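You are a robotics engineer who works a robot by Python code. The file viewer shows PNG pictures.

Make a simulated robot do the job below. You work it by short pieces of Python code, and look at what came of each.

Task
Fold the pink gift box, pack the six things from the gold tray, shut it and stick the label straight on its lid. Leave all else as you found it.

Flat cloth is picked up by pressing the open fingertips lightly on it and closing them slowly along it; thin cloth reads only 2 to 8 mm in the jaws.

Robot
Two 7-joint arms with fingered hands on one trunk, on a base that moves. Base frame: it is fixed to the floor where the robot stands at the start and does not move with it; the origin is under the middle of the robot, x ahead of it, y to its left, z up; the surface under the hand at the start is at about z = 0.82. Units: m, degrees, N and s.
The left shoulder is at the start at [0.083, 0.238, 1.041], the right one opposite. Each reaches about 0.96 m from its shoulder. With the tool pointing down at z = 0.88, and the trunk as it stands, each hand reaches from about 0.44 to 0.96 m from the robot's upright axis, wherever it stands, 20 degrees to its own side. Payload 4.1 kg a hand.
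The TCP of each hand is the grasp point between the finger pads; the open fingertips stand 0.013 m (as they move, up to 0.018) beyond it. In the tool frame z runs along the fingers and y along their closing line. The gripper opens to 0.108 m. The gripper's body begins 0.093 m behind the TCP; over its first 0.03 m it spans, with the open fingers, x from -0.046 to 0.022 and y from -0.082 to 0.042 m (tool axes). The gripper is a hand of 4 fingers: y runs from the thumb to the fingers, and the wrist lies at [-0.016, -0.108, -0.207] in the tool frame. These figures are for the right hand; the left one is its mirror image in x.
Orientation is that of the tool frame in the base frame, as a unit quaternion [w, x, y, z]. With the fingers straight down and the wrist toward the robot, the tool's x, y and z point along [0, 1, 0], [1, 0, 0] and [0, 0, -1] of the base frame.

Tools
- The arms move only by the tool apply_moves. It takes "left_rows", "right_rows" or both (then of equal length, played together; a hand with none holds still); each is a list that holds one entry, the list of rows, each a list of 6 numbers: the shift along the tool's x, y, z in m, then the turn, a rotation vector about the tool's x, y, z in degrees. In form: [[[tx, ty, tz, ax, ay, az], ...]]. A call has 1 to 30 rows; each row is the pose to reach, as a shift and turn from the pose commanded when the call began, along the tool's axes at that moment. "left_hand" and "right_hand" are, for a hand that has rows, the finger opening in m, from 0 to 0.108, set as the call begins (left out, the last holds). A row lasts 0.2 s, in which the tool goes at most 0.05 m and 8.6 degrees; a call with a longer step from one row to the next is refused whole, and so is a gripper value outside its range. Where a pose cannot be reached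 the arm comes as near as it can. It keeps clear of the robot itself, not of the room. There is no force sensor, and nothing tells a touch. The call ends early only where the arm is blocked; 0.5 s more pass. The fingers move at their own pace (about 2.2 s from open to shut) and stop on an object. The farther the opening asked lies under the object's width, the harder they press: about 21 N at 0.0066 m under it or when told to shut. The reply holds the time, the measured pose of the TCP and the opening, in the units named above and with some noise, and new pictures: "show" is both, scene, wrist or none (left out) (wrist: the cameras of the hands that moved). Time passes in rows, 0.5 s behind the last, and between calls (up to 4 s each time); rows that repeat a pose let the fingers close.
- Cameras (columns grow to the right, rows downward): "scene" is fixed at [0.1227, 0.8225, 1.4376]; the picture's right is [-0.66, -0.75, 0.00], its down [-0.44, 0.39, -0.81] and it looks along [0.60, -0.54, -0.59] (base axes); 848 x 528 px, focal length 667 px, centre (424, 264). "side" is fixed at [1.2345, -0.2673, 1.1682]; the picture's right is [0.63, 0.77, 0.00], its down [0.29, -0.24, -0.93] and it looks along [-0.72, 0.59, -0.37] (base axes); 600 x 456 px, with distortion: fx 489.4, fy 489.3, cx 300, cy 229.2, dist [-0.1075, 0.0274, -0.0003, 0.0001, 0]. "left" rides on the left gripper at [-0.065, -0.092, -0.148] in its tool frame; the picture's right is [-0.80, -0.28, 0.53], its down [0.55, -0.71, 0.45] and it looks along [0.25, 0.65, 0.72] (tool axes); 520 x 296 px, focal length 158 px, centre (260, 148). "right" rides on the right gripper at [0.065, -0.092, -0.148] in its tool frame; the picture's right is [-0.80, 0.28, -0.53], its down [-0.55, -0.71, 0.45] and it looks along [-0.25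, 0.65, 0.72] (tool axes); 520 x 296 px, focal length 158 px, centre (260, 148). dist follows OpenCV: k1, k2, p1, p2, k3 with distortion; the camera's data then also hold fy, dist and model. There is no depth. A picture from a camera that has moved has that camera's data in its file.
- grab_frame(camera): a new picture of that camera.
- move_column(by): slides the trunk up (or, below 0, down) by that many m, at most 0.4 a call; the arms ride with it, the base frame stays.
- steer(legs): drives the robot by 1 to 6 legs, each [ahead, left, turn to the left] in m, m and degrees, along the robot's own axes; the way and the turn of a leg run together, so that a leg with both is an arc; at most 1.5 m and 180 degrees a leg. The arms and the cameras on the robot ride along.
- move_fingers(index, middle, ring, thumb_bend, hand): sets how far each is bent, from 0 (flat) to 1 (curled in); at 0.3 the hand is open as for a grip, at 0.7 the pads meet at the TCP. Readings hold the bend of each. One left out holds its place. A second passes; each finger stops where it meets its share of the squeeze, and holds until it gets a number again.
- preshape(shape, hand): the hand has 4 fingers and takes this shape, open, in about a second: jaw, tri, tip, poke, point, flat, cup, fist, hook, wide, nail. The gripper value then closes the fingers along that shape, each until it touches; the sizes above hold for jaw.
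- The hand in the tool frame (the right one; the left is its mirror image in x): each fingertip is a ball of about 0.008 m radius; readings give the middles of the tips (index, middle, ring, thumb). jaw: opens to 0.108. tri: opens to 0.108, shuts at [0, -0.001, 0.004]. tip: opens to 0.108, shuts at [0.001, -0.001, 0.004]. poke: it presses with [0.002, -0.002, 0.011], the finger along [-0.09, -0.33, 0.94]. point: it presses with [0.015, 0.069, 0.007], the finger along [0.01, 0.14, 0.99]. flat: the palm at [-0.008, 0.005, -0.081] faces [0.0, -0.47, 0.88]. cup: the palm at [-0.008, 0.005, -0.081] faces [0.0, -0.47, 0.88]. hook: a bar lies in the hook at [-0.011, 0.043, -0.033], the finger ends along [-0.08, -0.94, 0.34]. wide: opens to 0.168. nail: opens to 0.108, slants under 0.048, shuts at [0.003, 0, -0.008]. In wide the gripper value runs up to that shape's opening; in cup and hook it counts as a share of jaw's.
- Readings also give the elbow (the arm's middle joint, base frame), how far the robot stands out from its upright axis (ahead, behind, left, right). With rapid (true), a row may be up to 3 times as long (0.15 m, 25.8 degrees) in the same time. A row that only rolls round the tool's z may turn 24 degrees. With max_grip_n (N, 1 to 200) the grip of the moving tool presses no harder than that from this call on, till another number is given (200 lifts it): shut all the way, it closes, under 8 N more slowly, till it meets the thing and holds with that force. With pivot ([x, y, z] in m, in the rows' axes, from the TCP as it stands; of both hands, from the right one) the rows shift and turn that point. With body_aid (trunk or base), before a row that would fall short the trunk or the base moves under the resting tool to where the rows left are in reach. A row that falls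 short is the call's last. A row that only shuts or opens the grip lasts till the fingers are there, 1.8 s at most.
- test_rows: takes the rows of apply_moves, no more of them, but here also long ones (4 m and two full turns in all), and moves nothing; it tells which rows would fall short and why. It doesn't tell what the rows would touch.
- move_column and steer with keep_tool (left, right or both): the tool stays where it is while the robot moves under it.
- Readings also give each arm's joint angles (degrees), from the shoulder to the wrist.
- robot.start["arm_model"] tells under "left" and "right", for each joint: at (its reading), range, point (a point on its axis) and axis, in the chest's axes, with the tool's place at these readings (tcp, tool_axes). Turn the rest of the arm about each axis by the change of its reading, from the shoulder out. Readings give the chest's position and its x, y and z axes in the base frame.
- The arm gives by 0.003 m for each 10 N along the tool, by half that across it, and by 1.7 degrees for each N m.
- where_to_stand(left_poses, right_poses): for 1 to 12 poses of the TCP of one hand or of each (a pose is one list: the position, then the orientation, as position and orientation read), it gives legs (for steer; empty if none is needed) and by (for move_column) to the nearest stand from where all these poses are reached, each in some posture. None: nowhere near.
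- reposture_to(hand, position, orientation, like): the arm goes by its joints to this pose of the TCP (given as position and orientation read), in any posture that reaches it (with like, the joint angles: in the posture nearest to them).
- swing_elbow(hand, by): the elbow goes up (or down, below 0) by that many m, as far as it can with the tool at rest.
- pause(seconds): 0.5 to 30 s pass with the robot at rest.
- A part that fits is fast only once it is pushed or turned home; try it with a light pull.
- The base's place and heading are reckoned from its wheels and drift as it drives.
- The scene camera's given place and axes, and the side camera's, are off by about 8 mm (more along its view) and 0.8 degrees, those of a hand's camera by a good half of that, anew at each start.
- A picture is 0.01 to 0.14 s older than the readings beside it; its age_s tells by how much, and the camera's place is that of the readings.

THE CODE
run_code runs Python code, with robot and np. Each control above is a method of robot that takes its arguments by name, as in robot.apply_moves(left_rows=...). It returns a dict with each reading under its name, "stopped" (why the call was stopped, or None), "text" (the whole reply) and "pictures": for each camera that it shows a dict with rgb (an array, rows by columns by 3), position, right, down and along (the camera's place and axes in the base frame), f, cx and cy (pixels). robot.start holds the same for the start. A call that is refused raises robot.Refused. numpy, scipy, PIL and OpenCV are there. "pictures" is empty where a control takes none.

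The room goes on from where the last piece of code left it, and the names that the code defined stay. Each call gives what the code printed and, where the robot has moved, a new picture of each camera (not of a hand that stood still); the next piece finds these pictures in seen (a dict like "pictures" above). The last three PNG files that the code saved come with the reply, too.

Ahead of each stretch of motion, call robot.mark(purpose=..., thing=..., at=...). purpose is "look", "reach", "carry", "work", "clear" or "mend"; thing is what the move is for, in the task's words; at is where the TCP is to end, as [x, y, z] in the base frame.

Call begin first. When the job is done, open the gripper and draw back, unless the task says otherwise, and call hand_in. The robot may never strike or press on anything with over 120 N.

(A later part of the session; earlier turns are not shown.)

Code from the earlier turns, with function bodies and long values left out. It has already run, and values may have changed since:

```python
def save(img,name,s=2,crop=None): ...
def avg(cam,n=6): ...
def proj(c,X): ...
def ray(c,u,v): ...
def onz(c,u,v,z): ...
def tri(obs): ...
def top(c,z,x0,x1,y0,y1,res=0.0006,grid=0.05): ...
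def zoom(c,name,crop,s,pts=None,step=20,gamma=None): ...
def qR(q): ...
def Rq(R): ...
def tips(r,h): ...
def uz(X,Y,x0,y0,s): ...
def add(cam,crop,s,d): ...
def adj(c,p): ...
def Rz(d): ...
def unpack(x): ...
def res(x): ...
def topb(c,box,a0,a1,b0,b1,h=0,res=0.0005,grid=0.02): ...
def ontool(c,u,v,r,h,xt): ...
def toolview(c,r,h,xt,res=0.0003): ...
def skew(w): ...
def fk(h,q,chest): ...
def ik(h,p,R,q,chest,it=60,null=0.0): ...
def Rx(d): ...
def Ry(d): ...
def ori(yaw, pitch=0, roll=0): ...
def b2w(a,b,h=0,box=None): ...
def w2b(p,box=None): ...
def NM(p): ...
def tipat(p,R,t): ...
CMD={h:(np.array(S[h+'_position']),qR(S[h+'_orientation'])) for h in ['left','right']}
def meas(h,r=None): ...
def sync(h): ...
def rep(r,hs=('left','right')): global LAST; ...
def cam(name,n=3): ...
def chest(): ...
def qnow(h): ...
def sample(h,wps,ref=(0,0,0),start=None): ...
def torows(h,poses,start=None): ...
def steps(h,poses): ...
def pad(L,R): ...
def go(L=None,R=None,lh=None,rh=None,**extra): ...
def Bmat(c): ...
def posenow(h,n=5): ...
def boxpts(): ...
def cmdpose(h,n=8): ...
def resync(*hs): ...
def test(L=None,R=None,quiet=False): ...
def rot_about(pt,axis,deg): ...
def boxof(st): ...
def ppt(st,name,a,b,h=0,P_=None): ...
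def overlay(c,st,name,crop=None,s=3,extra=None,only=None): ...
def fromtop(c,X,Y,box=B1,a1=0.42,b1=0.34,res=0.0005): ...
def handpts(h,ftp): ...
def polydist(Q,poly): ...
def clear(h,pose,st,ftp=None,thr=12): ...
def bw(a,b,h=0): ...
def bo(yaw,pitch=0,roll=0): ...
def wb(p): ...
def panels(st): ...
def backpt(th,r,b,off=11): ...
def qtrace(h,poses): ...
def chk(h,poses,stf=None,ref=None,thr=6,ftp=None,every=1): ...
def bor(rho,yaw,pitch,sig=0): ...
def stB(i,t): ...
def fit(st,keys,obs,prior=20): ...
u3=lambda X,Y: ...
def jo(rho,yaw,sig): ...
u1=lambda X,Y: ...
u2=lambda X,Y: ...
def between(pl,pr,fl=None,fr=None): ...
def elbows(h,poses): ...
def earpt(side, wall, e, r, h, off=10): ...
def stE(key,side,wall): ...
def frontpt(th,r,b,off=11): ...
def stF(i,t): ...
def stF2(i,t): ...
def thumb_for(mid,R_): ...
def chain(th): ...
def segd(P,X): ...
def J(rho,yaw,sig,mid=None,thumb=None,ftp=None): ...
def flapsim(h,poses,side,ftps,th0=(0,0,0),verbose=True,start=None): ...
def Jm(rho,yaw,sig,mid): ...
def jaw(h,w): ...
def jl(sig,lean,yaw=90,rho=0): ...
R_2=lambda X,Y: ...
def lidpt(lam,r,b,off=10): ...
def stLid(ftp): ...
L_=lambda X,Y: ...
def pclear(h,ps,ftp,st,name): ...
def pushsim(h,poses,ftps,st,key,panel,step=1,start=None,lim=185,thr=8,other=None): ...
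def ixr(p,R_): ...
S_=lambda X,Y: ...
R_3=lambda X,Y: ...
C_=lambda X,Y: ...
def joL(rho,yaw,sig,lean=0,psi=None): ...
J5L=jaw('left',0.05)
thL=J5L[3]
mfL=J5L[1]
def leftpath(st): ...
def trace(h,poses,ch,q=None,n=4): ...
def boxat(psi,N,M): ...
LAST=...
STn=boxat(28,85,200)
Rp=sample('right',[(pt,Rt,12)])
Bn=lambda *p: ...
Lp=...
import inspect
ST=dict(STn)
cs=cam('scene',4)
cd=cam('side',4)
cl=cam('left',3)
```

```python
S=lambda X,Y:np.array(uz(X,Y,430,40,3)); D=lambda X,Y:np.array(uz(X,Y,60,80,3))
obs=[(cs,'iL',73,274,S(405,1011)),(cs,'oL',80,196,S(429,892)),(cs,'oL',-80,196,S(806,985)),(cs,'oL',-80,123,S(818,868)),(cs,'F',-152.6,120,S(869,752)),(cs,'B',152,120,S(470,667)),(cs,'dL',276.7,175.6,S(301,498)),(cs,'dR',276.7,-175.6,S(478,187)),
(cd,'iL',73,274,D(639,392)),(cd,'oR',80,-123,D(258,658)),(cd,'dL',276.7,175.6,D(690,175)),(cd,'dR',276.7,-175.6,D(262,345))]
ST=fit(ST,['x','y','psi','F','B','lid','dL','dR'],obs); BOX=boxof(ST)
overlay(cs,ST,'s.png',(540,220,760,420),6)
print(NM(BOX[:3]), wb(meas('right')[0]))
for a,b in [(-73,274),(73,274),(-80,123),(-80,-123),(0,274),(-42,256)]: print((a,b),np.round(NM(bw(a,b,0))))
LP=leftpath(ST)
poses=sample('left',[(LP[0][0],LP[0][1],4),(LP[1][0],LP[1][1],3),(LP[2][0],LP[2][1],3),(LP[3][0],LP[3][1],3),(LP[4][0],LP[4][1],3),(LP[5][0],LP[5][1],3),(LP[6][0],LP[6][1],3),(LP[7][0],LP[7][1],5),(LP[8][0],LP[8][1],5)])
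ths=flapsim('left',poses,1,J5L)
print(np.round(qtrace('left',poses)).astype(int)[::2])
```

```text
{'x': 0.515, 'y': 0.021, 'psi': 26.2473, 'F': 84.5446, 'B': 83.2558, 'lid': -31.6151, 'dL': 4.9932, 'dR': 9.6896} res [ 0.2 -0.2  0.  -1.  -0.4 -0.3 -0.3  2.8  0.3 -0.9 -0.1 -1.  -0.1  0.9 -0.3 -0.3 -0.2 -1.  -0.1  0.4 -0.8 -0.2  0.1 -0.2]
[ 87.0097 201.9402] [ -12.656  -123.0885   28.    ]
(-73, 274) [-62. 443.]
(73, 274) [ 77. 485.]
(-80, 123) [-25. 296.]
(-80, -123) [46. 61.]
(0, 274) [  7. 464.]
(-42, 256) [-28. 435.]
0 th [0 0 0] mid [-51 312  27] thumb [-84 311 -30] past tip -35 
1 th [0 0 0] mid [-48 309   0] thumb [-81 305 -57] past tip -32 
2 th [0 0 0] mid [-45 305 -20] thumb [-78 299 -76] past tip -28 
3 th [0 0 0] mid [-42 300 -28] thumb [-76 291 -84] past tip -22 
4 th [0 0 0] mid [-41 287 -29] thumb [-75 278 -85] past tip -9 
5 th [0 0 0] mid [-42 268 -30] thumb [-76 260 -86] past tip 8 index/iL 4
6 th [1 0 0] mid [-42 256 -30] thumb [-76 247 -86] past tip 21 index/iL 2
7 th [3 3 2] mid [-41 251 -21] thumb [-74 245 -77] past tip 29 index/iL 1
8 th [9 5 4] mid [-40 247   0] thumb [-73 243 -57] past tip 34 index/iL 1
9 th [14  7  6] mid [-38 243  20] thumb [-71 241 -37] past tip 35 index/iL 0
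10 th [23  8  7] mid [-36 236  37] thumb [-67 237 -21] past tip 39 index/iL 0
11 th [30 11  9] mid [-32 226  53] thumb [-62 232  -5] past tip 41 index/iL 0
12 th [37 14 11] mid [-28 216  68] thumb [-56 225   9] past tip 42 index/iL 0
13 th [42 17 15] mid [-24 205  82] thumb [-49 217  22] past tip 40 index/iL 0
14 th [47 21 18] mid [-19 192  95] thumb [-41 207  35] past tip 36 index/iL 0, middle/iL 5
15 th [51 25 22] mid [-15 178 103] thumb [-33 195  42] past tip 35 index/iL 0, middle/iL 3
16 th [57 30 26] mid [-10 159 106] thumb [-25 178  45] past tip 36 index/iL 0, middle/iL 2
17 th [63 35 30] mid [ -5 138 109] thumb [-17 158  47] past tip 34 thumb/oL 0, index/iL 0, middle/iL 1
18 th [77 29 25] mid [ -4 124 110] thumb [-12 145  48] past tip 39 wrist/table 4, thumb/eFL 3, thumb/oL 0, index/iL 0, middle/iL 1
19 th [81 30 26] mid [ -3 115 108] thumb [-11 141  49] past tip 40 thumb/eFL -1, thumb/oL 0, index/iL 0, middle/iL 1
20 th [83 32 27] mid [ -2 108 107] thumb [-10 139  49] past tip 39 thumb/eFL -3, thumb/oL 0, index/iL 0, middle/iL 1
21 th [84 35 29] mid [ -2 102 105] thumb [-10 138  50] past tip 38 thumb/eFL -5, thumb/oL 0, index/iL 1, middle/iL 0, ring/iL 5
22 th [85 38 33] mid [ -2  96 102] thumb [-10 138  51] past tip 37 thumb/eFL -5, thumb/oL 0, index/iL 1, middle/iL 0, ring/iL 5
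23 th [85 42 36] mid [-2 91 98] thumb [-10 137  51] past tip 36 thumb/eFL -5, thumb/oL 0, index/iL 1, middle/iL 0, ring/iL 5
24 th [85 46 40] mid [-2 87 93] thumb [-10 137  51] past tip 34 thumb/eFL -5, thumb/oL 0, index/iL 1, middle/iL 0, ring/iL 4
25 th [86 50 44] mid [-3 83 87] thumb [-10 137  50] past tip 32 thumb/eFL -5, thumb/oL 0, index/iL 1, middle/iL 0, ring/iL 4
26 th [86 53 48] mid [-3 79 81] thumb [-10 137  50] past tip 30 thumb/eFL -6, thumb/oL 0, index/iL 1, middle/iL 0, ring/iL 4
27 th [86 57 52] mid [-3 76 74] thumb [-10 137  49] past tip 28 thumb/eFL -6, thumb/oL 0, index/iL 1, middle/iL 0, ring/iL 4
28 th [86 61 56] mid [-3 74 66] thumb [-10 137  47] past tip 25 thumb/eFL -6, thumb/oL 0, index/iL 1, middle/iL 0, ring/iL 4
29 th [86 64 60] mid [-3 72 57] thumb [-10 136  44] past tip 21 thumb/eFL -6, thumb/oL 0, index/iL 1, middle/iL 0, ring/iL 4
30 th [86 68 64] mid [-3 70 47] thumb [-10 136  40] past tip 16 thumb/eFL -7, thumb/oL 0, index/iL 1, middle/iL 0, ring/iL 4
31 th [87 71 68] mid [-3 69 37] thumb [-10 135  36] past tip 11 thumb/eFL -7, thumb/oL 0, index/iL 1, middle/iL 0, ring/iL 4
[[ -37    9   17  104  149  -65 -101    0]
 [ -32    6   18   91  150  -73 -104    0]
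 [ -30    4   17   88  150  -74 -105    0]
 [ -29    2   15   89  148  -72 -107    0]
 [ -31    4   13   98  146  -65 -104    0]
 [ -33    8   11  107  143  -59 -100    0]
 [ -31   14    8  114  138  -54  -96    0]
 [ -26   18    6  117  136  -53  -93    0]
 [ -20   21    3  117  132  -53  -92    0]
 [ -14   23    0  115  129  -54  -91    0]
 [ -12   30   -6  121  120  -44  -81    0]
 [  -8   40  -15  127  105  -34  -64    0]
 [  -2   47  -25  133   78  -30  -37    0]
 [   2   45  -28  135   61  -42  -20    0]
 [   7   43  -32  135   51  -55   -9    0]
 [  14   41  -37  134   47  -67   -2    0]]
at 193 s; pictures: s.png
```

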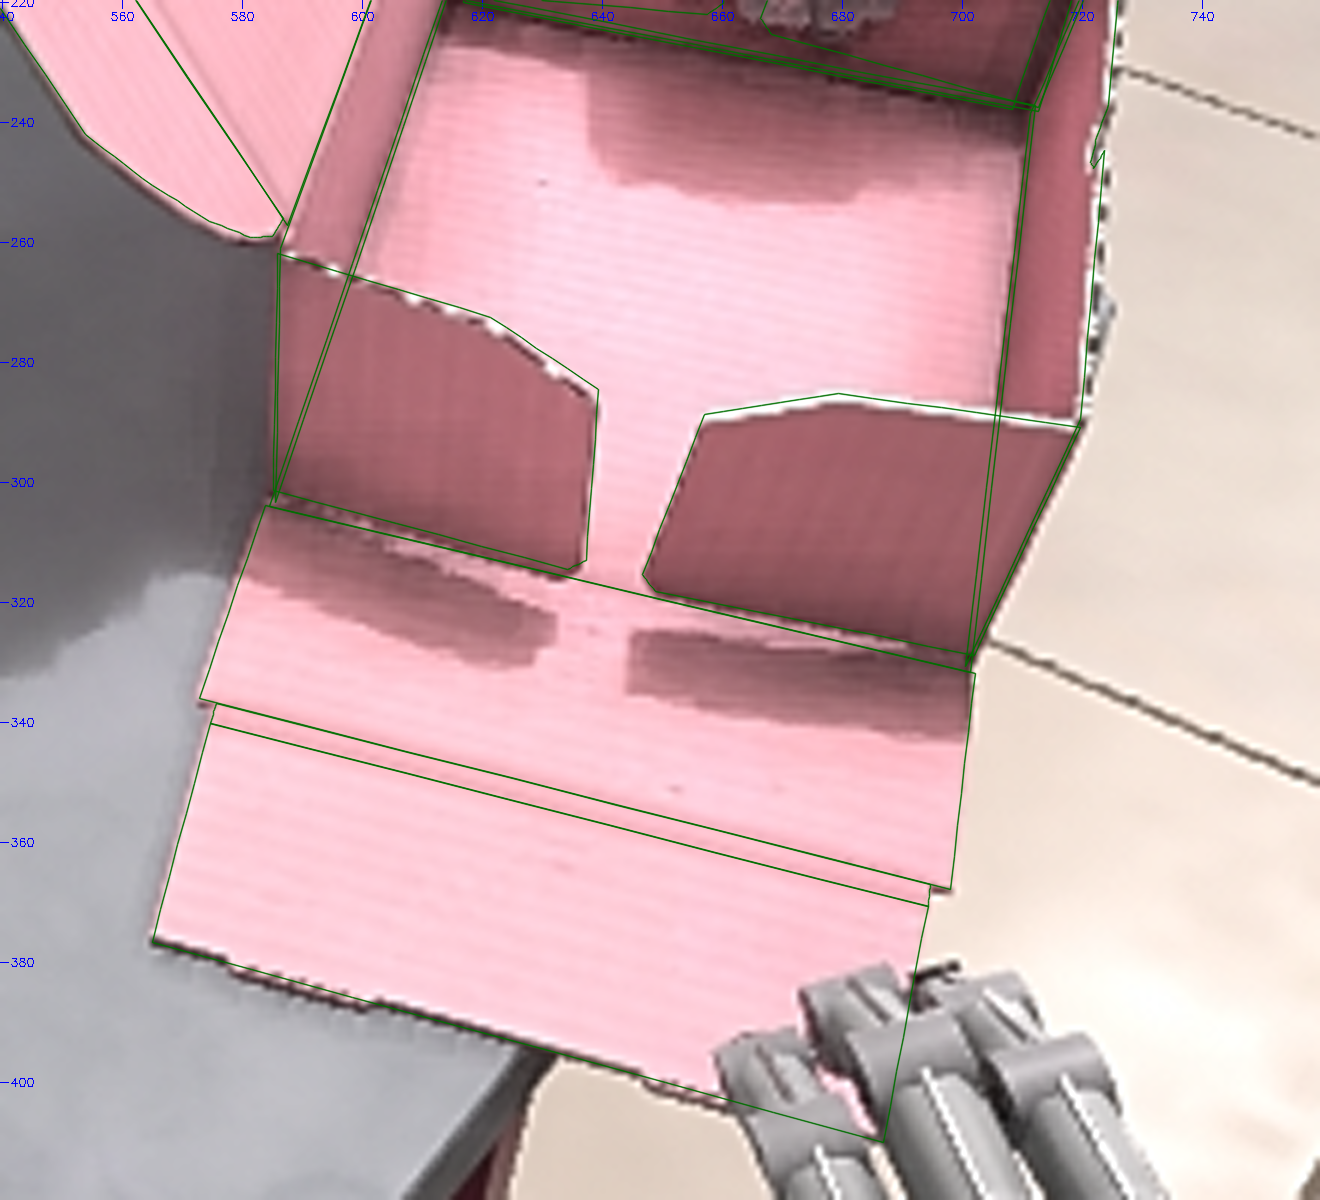

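```python
def Jm(rho,yaw,sig,mid=None,thumb=None,lean=0):
    R_=joL(rho,yaw,sig,lean,ST['psi']); return (bw(*mid)-R_@mfL if thumb is None else bw(*thumb)-R_@thL),R_
W1=[(*Jm(-25,65,5,mid=(-44,300,-28)),4),(*Jm(-25,65,5,mid=(-44,256,-30)),3),(*Jm(-22,68,9,mid=(-40,243,20)),3),(*Jm(-15,73,16,mid=(-28,216,68)),3),(*Jm(-7,79,21,mid=(-15,176,104)),3),(*Jm(0,85,25,thumb=(-12,146,50)),3),(*Jm(0,89,36,thumb=(-10,138,50)),3)]
P1=sample('left',W1)
ths=flapsim('left',P1,1,J5L)
for i,ps in enumerate(P1): print(i,clear('left',ps,dict(ST,h1L=ths[i][0],h2L=ths[i][1],h3L=ths[i][2]),J5L,25))
print(test(P1))
print(np.round(elbows('left',P1),3)[::3])
print([ (round(z,2),np.round(NM(onz(cs,612,430,z)))) for z in (0.8,0.75,0.7,0.6,0.5)])
```

```text
0 th [0 0 0] mid [-52 312  27] thumb [-84 311 -30] past tip -35 
1 th [0 0 0] mid [-49 309   0] thumb [-82 306 -57] past tip -32 
2 th [0 0 0] mid [-46 305 -20] thumb [-80 299 -76] past tip -28 
3 th [0 0 0] mid [-44 300 -28] thumb [-78 291 -84] past tip -22 
4 th [0 0 0] mid [-43 287 -29] thumb [-77 278 -85] past tip -9 
5 th [0 0 0] mid [-44 268 -30] thumb [-78 260 -86] past tip 8 index/iL 4
6 th [1 0 0] mid [-44 256 -30] thumb [-78 247 -86] past tip 21 index/iL 2
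7 th [3 2 2] mid [-43 251 -21] thumb [-76 245 -77] past tip 28 index/iL 1
8 th [9 5 4] mid [-42 247   0] thumb [-75 243 -57] past tip 34 index/iL 1
9 th [14  7  6] mid [-40 243  20] thumb [-73 241 -37] past tip 35 index/iL 0
10 th [23  8  7] mid [-37 235  37] thumb [-69 238 -21] past tip 39 index/iL 0
11 th [30 11  9] mid [-33 226  53] thumb [-63 233  -5] past tip 41 index/iL 0
12 th [37 14 11] mid [-28 216  68] thumb [-56 227   9] past tip 42 index/iL 0
13 th [43 17 15] mid [-24 204  83] thumb [-49 219  24] past tip 40 index/iL 0
14 th [48 22 19] mid [-19 191  97] thumb [-42 209  37] past tip 36 index/iL 0
15 th [52 26 22] mid [-15 176 104] thumb [-35 197  45] past tip 35 index/iL 0, middle/iL 4
16 th [57 32 28] mid [ -9 156 107] thumb [-26 180  47] past tip 36 index/iL 0, middle/iL 3
17 th [ 1 72 69] mid [ -4 133 108] thumb [-17 159  49] past tip -38 thumb/iL 0
18 th [ 4 75 73] mid [ -2 118 109] thumb [-12 146  50] past tip -42 thumb/eFL 4, thumb/iL 0
19 th [ 6 76 73] mid [ -2 109 107] thumb [-11 141  51] past tip -45 thumb/eFL -1, thumb/iL 0
20 th [ 7 76 74] mid [ -2 102 105] thumb [-10 138  51] past tip -48 thumb/eFL -4, thumb/iL 0
21 th [ 7 76 74] mid [ -2  98 102] thumb [-10 138  50] past tip -50 thumb/eFL -5, thumb/iL 0
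0 
1 index/iL 19
2 index/iL 17
3 index/iL 17
4 ring/table 21, index/iL 11, middle/iL 21
5 ring/table 17, index/iL 4, middle/iL 12
6 middle/table 21, ring/table 13, index/iL 2, middle/iL 8, ring/iL 22
7 middle/table 19, ring/table 10, index/iL 1, middle/iL 6, ring/iL 21
8 middle/table 17, ring/table 8, index/iL 1, middle/iL 6, ring/iL 20
9 middle/table 24, ring/table 13, index/iL 0, middle/iL 5, ring/iL 19
10 index/sL 25, index/iL 0, middle/iL 9, ring/iL 20
11 index/sL 24, index/iL 0, middle/iL 9, ring/iL 20
12 index/sL 25, index/iL 0, middle/iL 8, ring/iL 19
13 index/iL 0, middle/iL 7, ring/iL 17
14 index/iL 0, middle/iL 5, ring/iL 15
15 thumb/oL 22, thumb/sL 22, index/iL 0, middle/iL 4, ring/iL 12, thumb/iL 24
16 thumb/oL 12, thumb/sL 12, index/iL 0, middle/iL 3, ring/iL 10, thumb/iL 17
17 thumb/eFL 18, thumb/iL 0
18 thumb/eFL 4, thumb/eBL 16, thumb/iL 0
19 thumb/eFL -1, thumb/eBL 13, thumb/iL 0
20 thumb/eFL -4, thumb/eBL 12, thumb/iL 0
21 thumb/eFL -5, thumb/eBL 12, thumb/iL 0
left 22 [0.033 4.155]
every row is in reach
True
[[  -0.151    0.288    0.931 -526.678  103.976]
 [  -0.106    0.27     0.903 -485.174   87.739]
 [  -0.097    0.249    0.898 -479.33    88.956]
 [  -0.121    0.269    0.911 -500.236  103.494]
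 [  -0.118    0.325    0.919 -488.105  116.63 ]
 [  -0.073    0.387    0.92  -433.961  123.002]
 [   0.002    0.419    0.914 -354.228  121.385]
 [   0.046    0.478    0.947 -301.387  126.471]]
[(0.8, array([ -1., 506.])), (0.75, array([ 12., 463.])), (0.7, array([ 24., 420.])), (0.6, array([ 50., 333.])), (0.5, array([ 76., 247.]))]
at 193 s; pictures: scene, side
```

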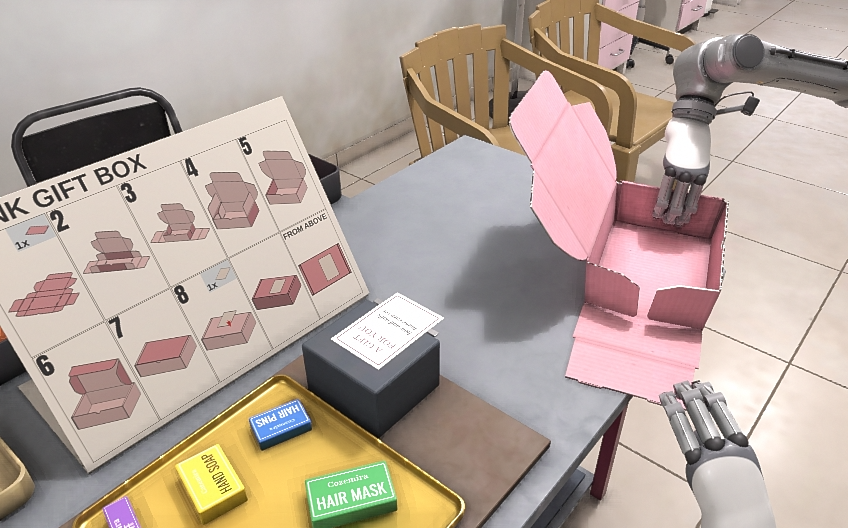

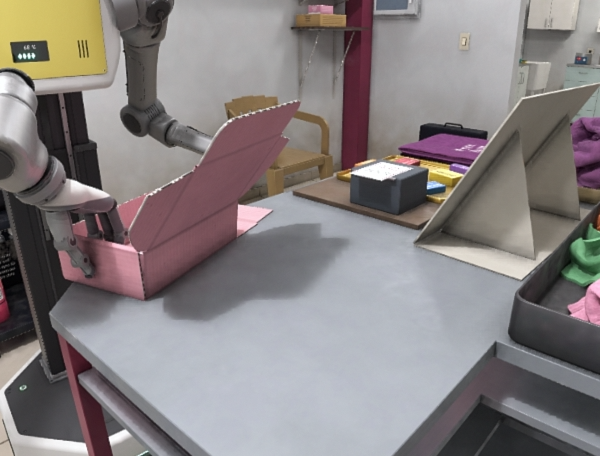

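```python
robot.mark(purpose='work',thing='left side wall of the pink gift box',at=[round(float(v),3) for v in P1[-1][0]])
r=go(P1)
st=dict(ST,h1L=84,h2L=35,h3L=30,eFL=88,eBL=88)
cs=cam('scene',4); cd=cam('side',4); cl=cam('left',3); cr=cam('right',3)
overlay(cs,st,'s.png',(540,170,780,420),5)
overlay(cd,st,'d.png',(60,80,420,340),3)
overlay(cl,st,'l.png',(130,60,450,296),4)
print(np.round(wb(tips(r,'left'))))
```

```text
t 197.6 stopped None chest [0.0028, 0.0014, 1.2485]
  left p [0.4493 0.1286 0.9045] err mm [-1.2  4.8  3.1] deg [-0.4 -0.2 -0.2] w 0.0469 jaw [0.58, 0.55, 0.51, 0.51] q [-9.1, 39.7, -13.0, 126.9, 110.3, -34.7, -69.5] elb [0.0426, 0.4766, 0.9476]
[[-19. 108. 100.]
 [ -1. 106. 103.]
 [ 17. 107. 109.]
 [ -8. 143.  53.]]
at 198 s; pictures: scene, right, left, side, s.png, d.png, l.png
```

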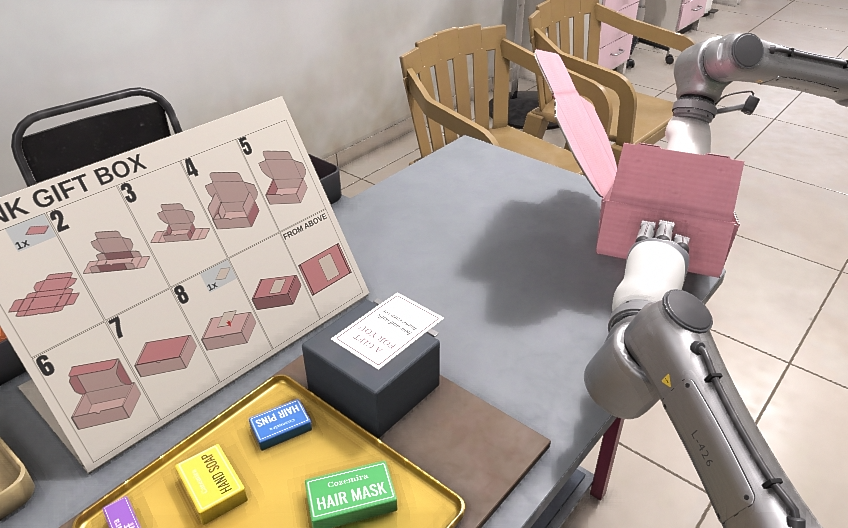

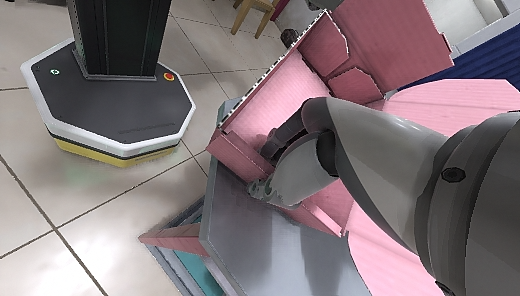

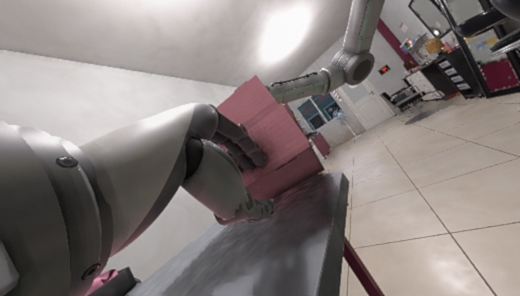

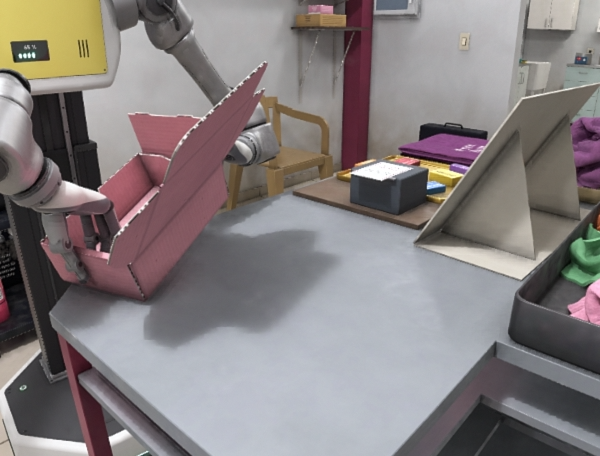

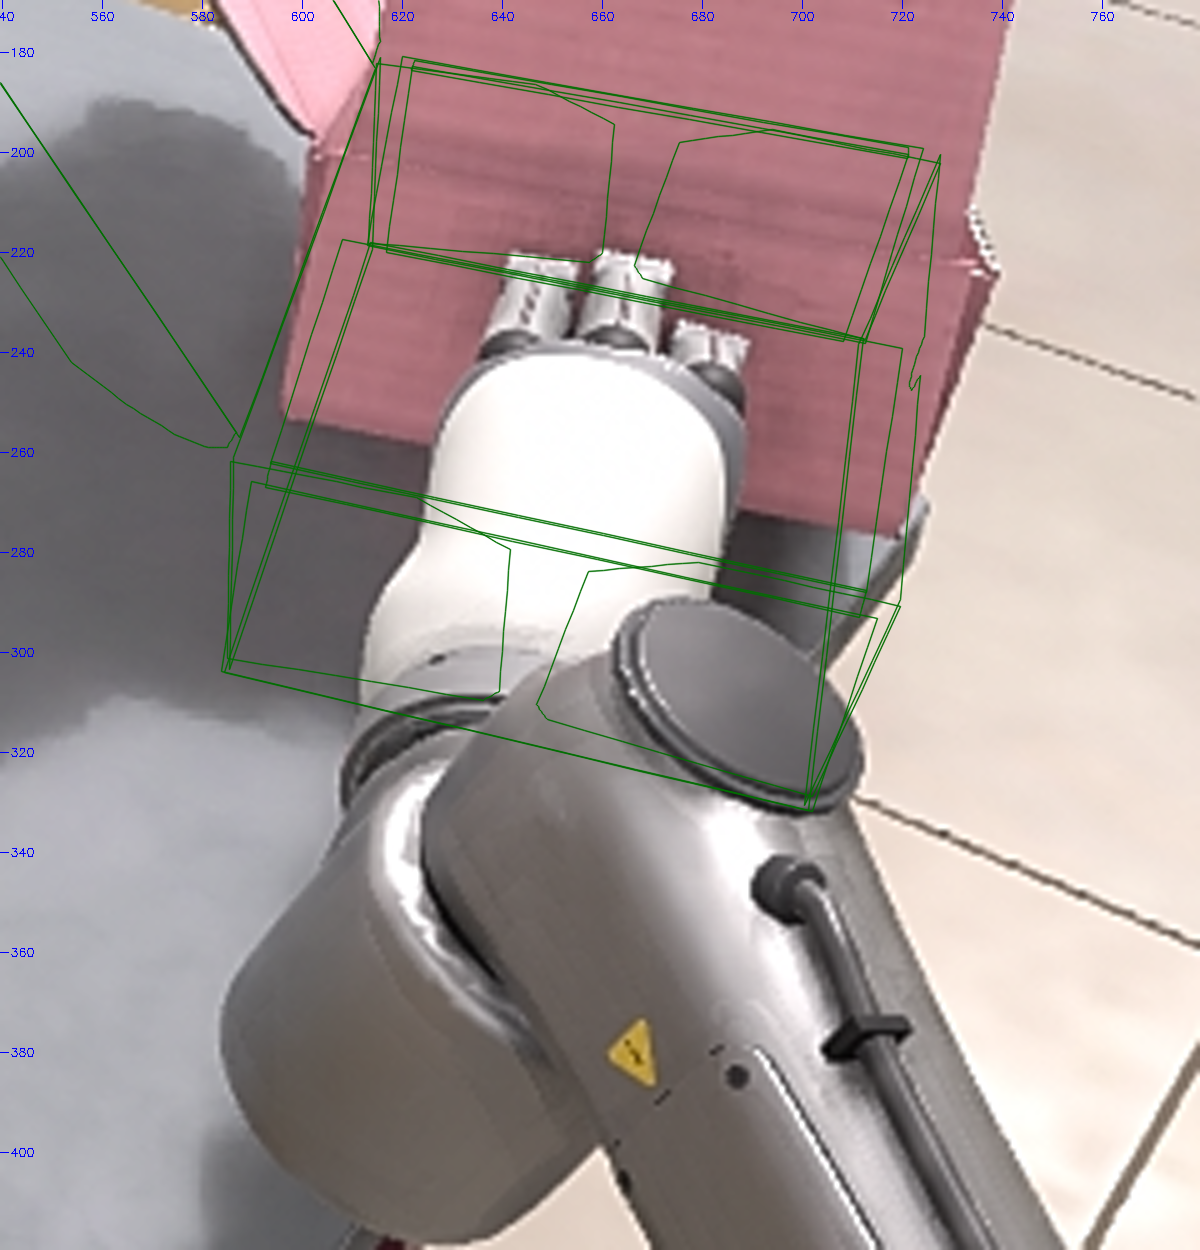

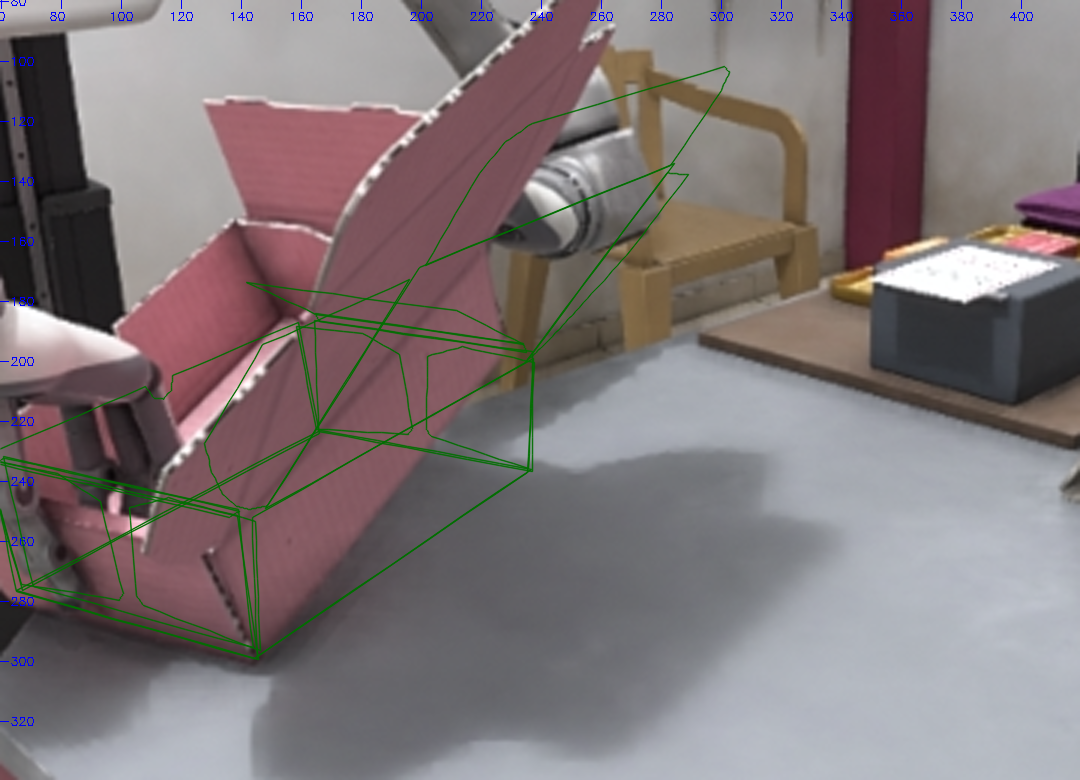

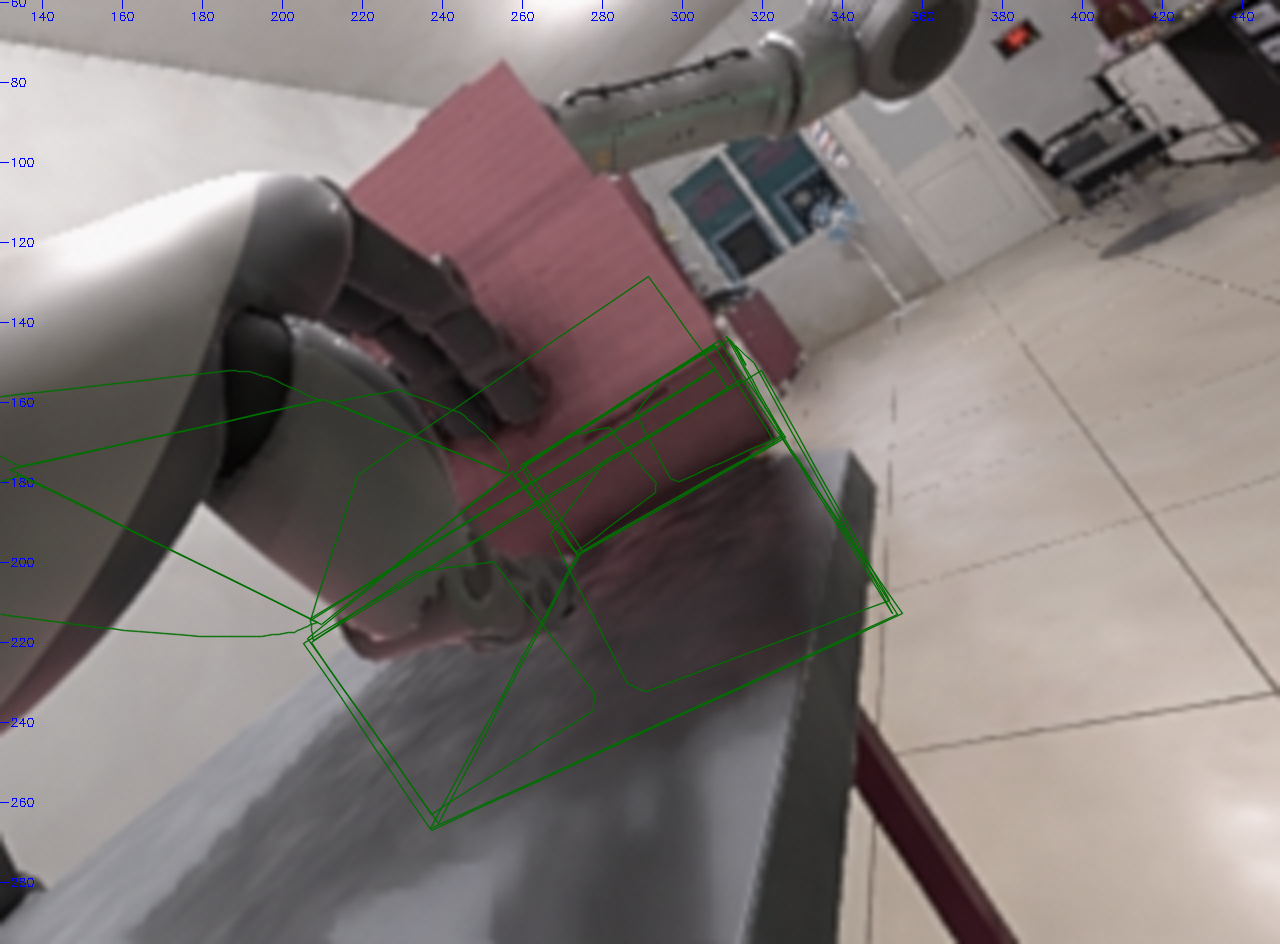

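```python
rep(LAST)
print(np.round(wb(tips(LAST,'right'))))
zoom(cs,'s.png',(520,30,780,300),5); zoom(cd,'d.png',(20,50,300,310),5); zoom(cr,'r.png',(190,0,450,260),5)
```

```text
t 197.6 stopped None chest [0.0028, 0.0014, 1.2485]
  left p [0.4493 0.1286 0.9045] err mm [-1.2  4.8  3.1] deg [-0.4 -0.2 -0.2] w 0.0469 jaw [0.58, 0.55, 0.51, 0.51] q [-9.1, 39.7, -13.0, 126.9, 110.3, -34.7, -69.5] elb [0.0426, 0.4766, 0.9476]
  right p [ 0.5609 -0.0996  0.8515] err mm [ 2.5 -4.9  0. ] deg [ 0.5  0.3 -0.4] w 0.0088 jaw [0.71, 0.71, 0.68, 0.64] q [41.9, 36.5, -42.3, 99.8, 88.8, -83.3, -68.9] elb [0.3483, -0.4172, 1.037]
[[ -19. -122.   25.]
 [  -3. -121.   27.]
 [  13. -114.   32.]
 [ -10. -144.   25.]]
at 198 s; pictures: s.png, d.png, r.png
```

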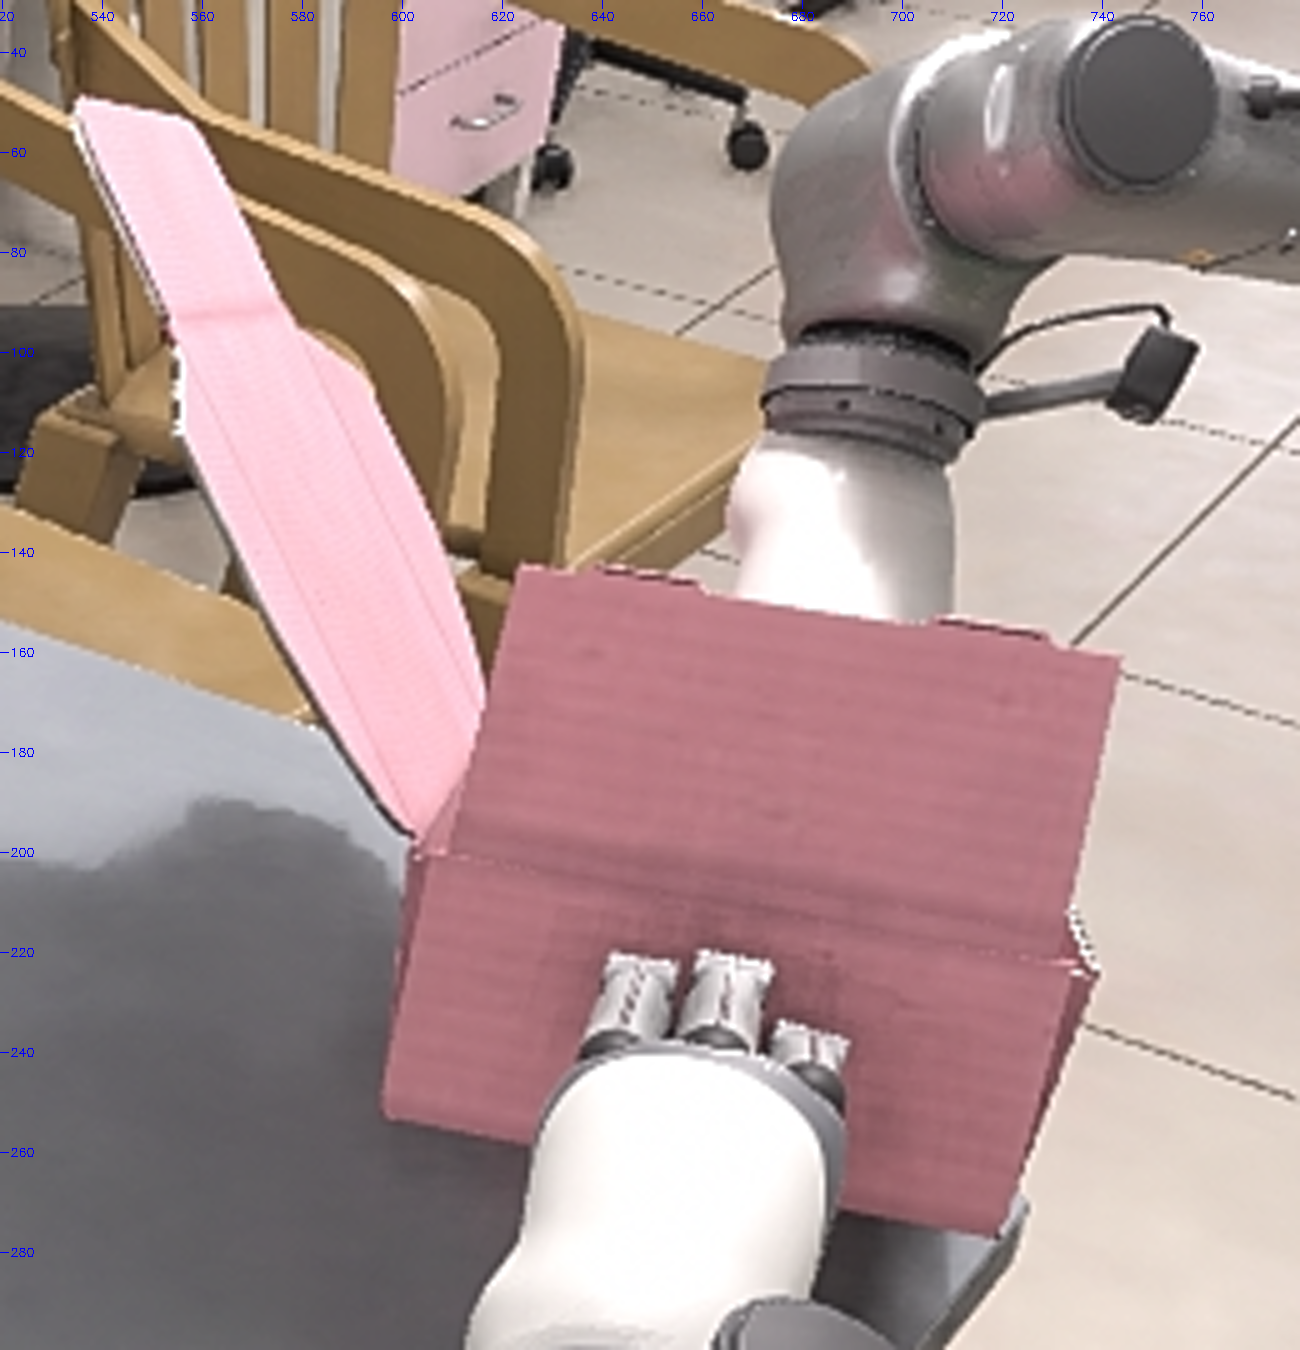

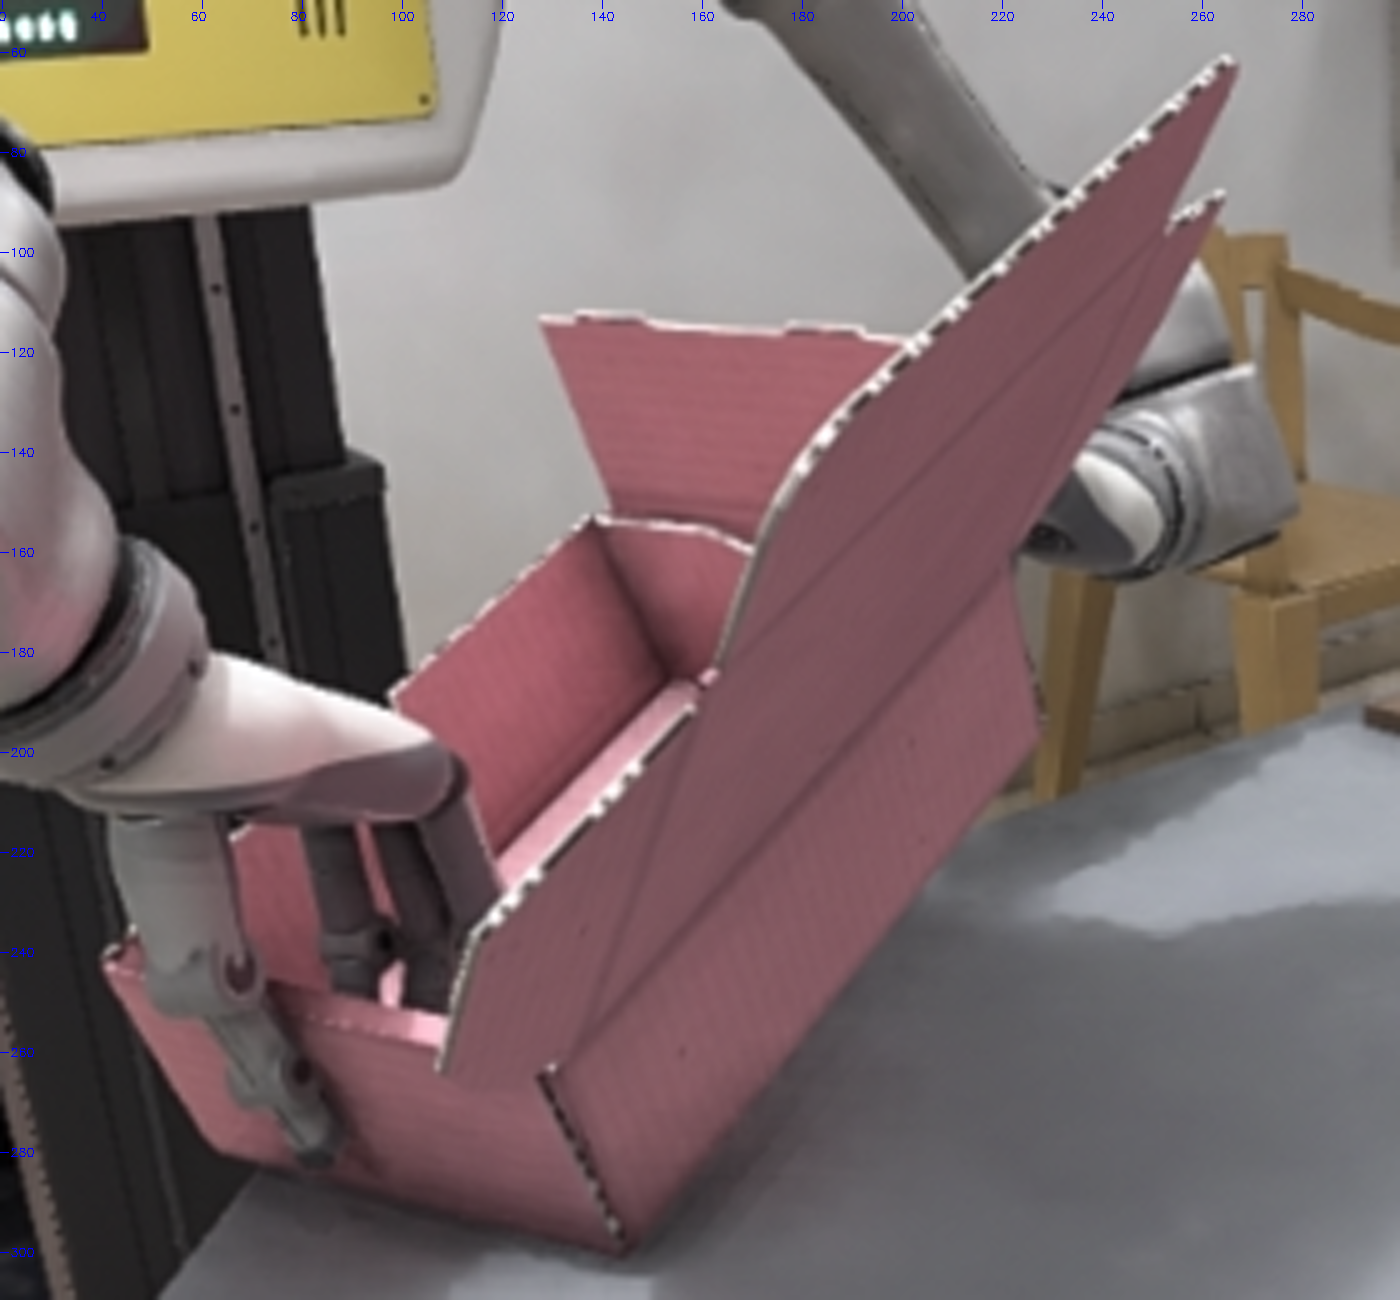

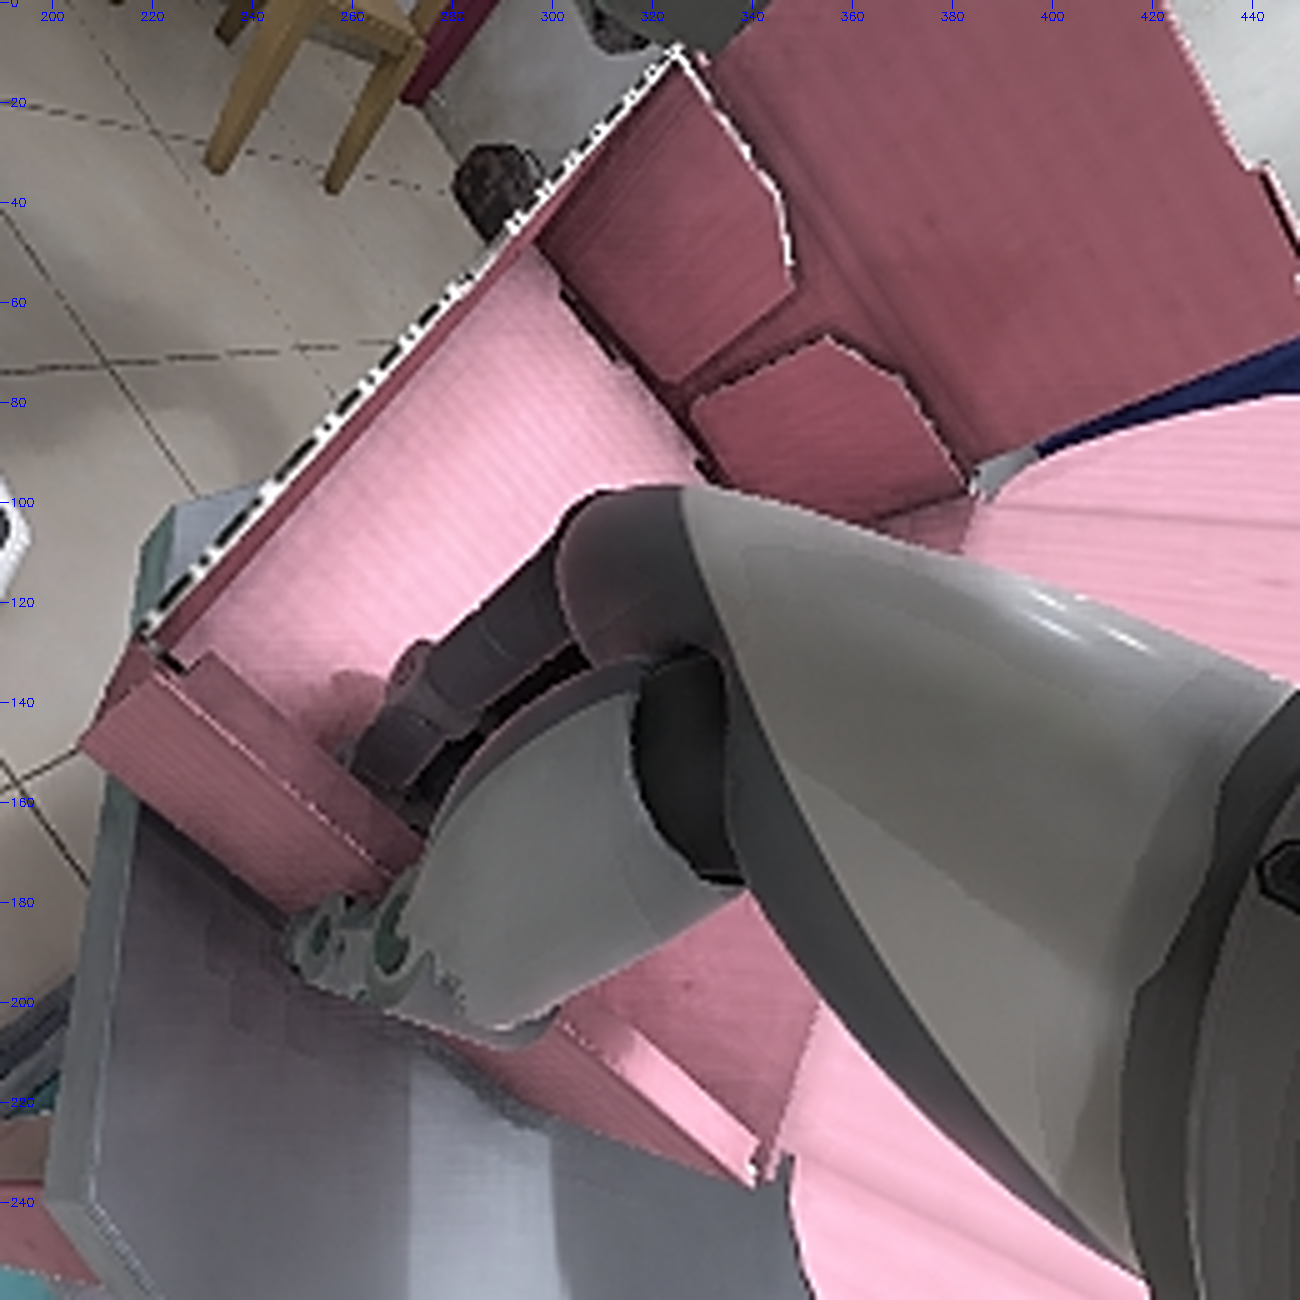

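```python
S=lambda X,Y:np.array(uz(X,Y,520,30,5)); D=lambda X,Y:np.array(uz(X,Y,20,50,5)); Rr=lambda X,Y:np.array(uz(X,Y,190,0,5))
obs=[(cs,'iL',73,274,S(520,566)),(cs,'iL',-73,274,S(1122,656)),(cs,'oL',80,123,S(386,1115)),(cs,'oL',-80,123,S(1000,1237)),(cs,'oL',80,196,S(428,852)),(cs,'oL',-80,196,S(1080,968)),(cs,'dL',276.7,175.6,S(181,436)),
(cd,'iL',-73,274,D(540,318)),(cd,'F',-152.6,120,D(592,516)),(cd,'oR',80,-123,D(628,1252)),(cd,'oR',80,-196,D(545,1075)),(cd,'oR',-80,-196,D(105,962)),(cd,'dL',276.7,175.6,D(1225,195)),(cd,'dR',276.7,-175.6,D(474,935)),(cd,'B',79,120,D(1036,745)),(cd,'B',152,120,D(1008,555)),
(cr,'F',-152.6,120,Rr(678,48)),(cr,'oR',-80,-196,Rr(78,742)),(cr,'oR',80,-196,Rr(754,1187))]
st=dict(ST,rx=20,z=42,h1L=88,h2L=5,h3L=5,eFL=90,eBL=90)
st=fit(st,['x','y','psi','z','rx','ry','F','B','lid','dL','dR','h1L','h2L','h1R'],obs)
overlay(cs,st,'s.png',(520,30,780,300),4); overlay(cd,st,'d.png',(20,50,300,310),4); overlay(cr,st,'r.png',(190,0,450,260),4)
P_=panels(st)
for h,n in (('left','oL'),('right','base')):
    T_=P_[n][0]; print(h,np.round((w2b(tips(LAST,h),boxof(st))-T_[:3,3])@T_[:3,:3]))
print(np.round(wb(ppt(st,'base',0,123))),np.round(wb(ppt(st,'base',0,-123))))
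```

```text
{'x': 0.5204, 'y': 0.0102, 'psi': 28.1371, 'z': 38.8393, 'rx': 19.4755, 'ry': -0.6019, 'F': 86.2814, 'B': 82.1654, 'lid': -23.1571, 'dL': -8.7032, 'dR': -0.8865, 'h1L': 89.5174, 'h2L': -4.068, 'h1R': 83.9298} res [ 1.5  0.5  1.5  1.2 -0.1 -0.3  0.8  0.5  2.2  0.7 -0.6  0.5 -0.6  0.3 -0.7 -0.2 -0.9  0.6  1.4  1.3 -4.7  3.2 -3.2  6.8 -0.7 -0.4  0.1 -0.2 -0.8
 -1.8 -0.3  0.8  1.2 -0.3 10.8 -4.9 -2.4  4.5]
left [[-15. 142. -12.]
 [  3. 145. -10.]
 [ 21. 150. -13.]
 [ -4.  86. -30.]]
right [[ -22. -108.   24.]
 [  -6. -107.   25.]
 [  10.  -99.   27.]
 [ -14. -129.   31.]]
[ -4. 104.  80.] [   4. -128.   -2.]
at 198 s; pictures: s.png, d.png, r.png
```

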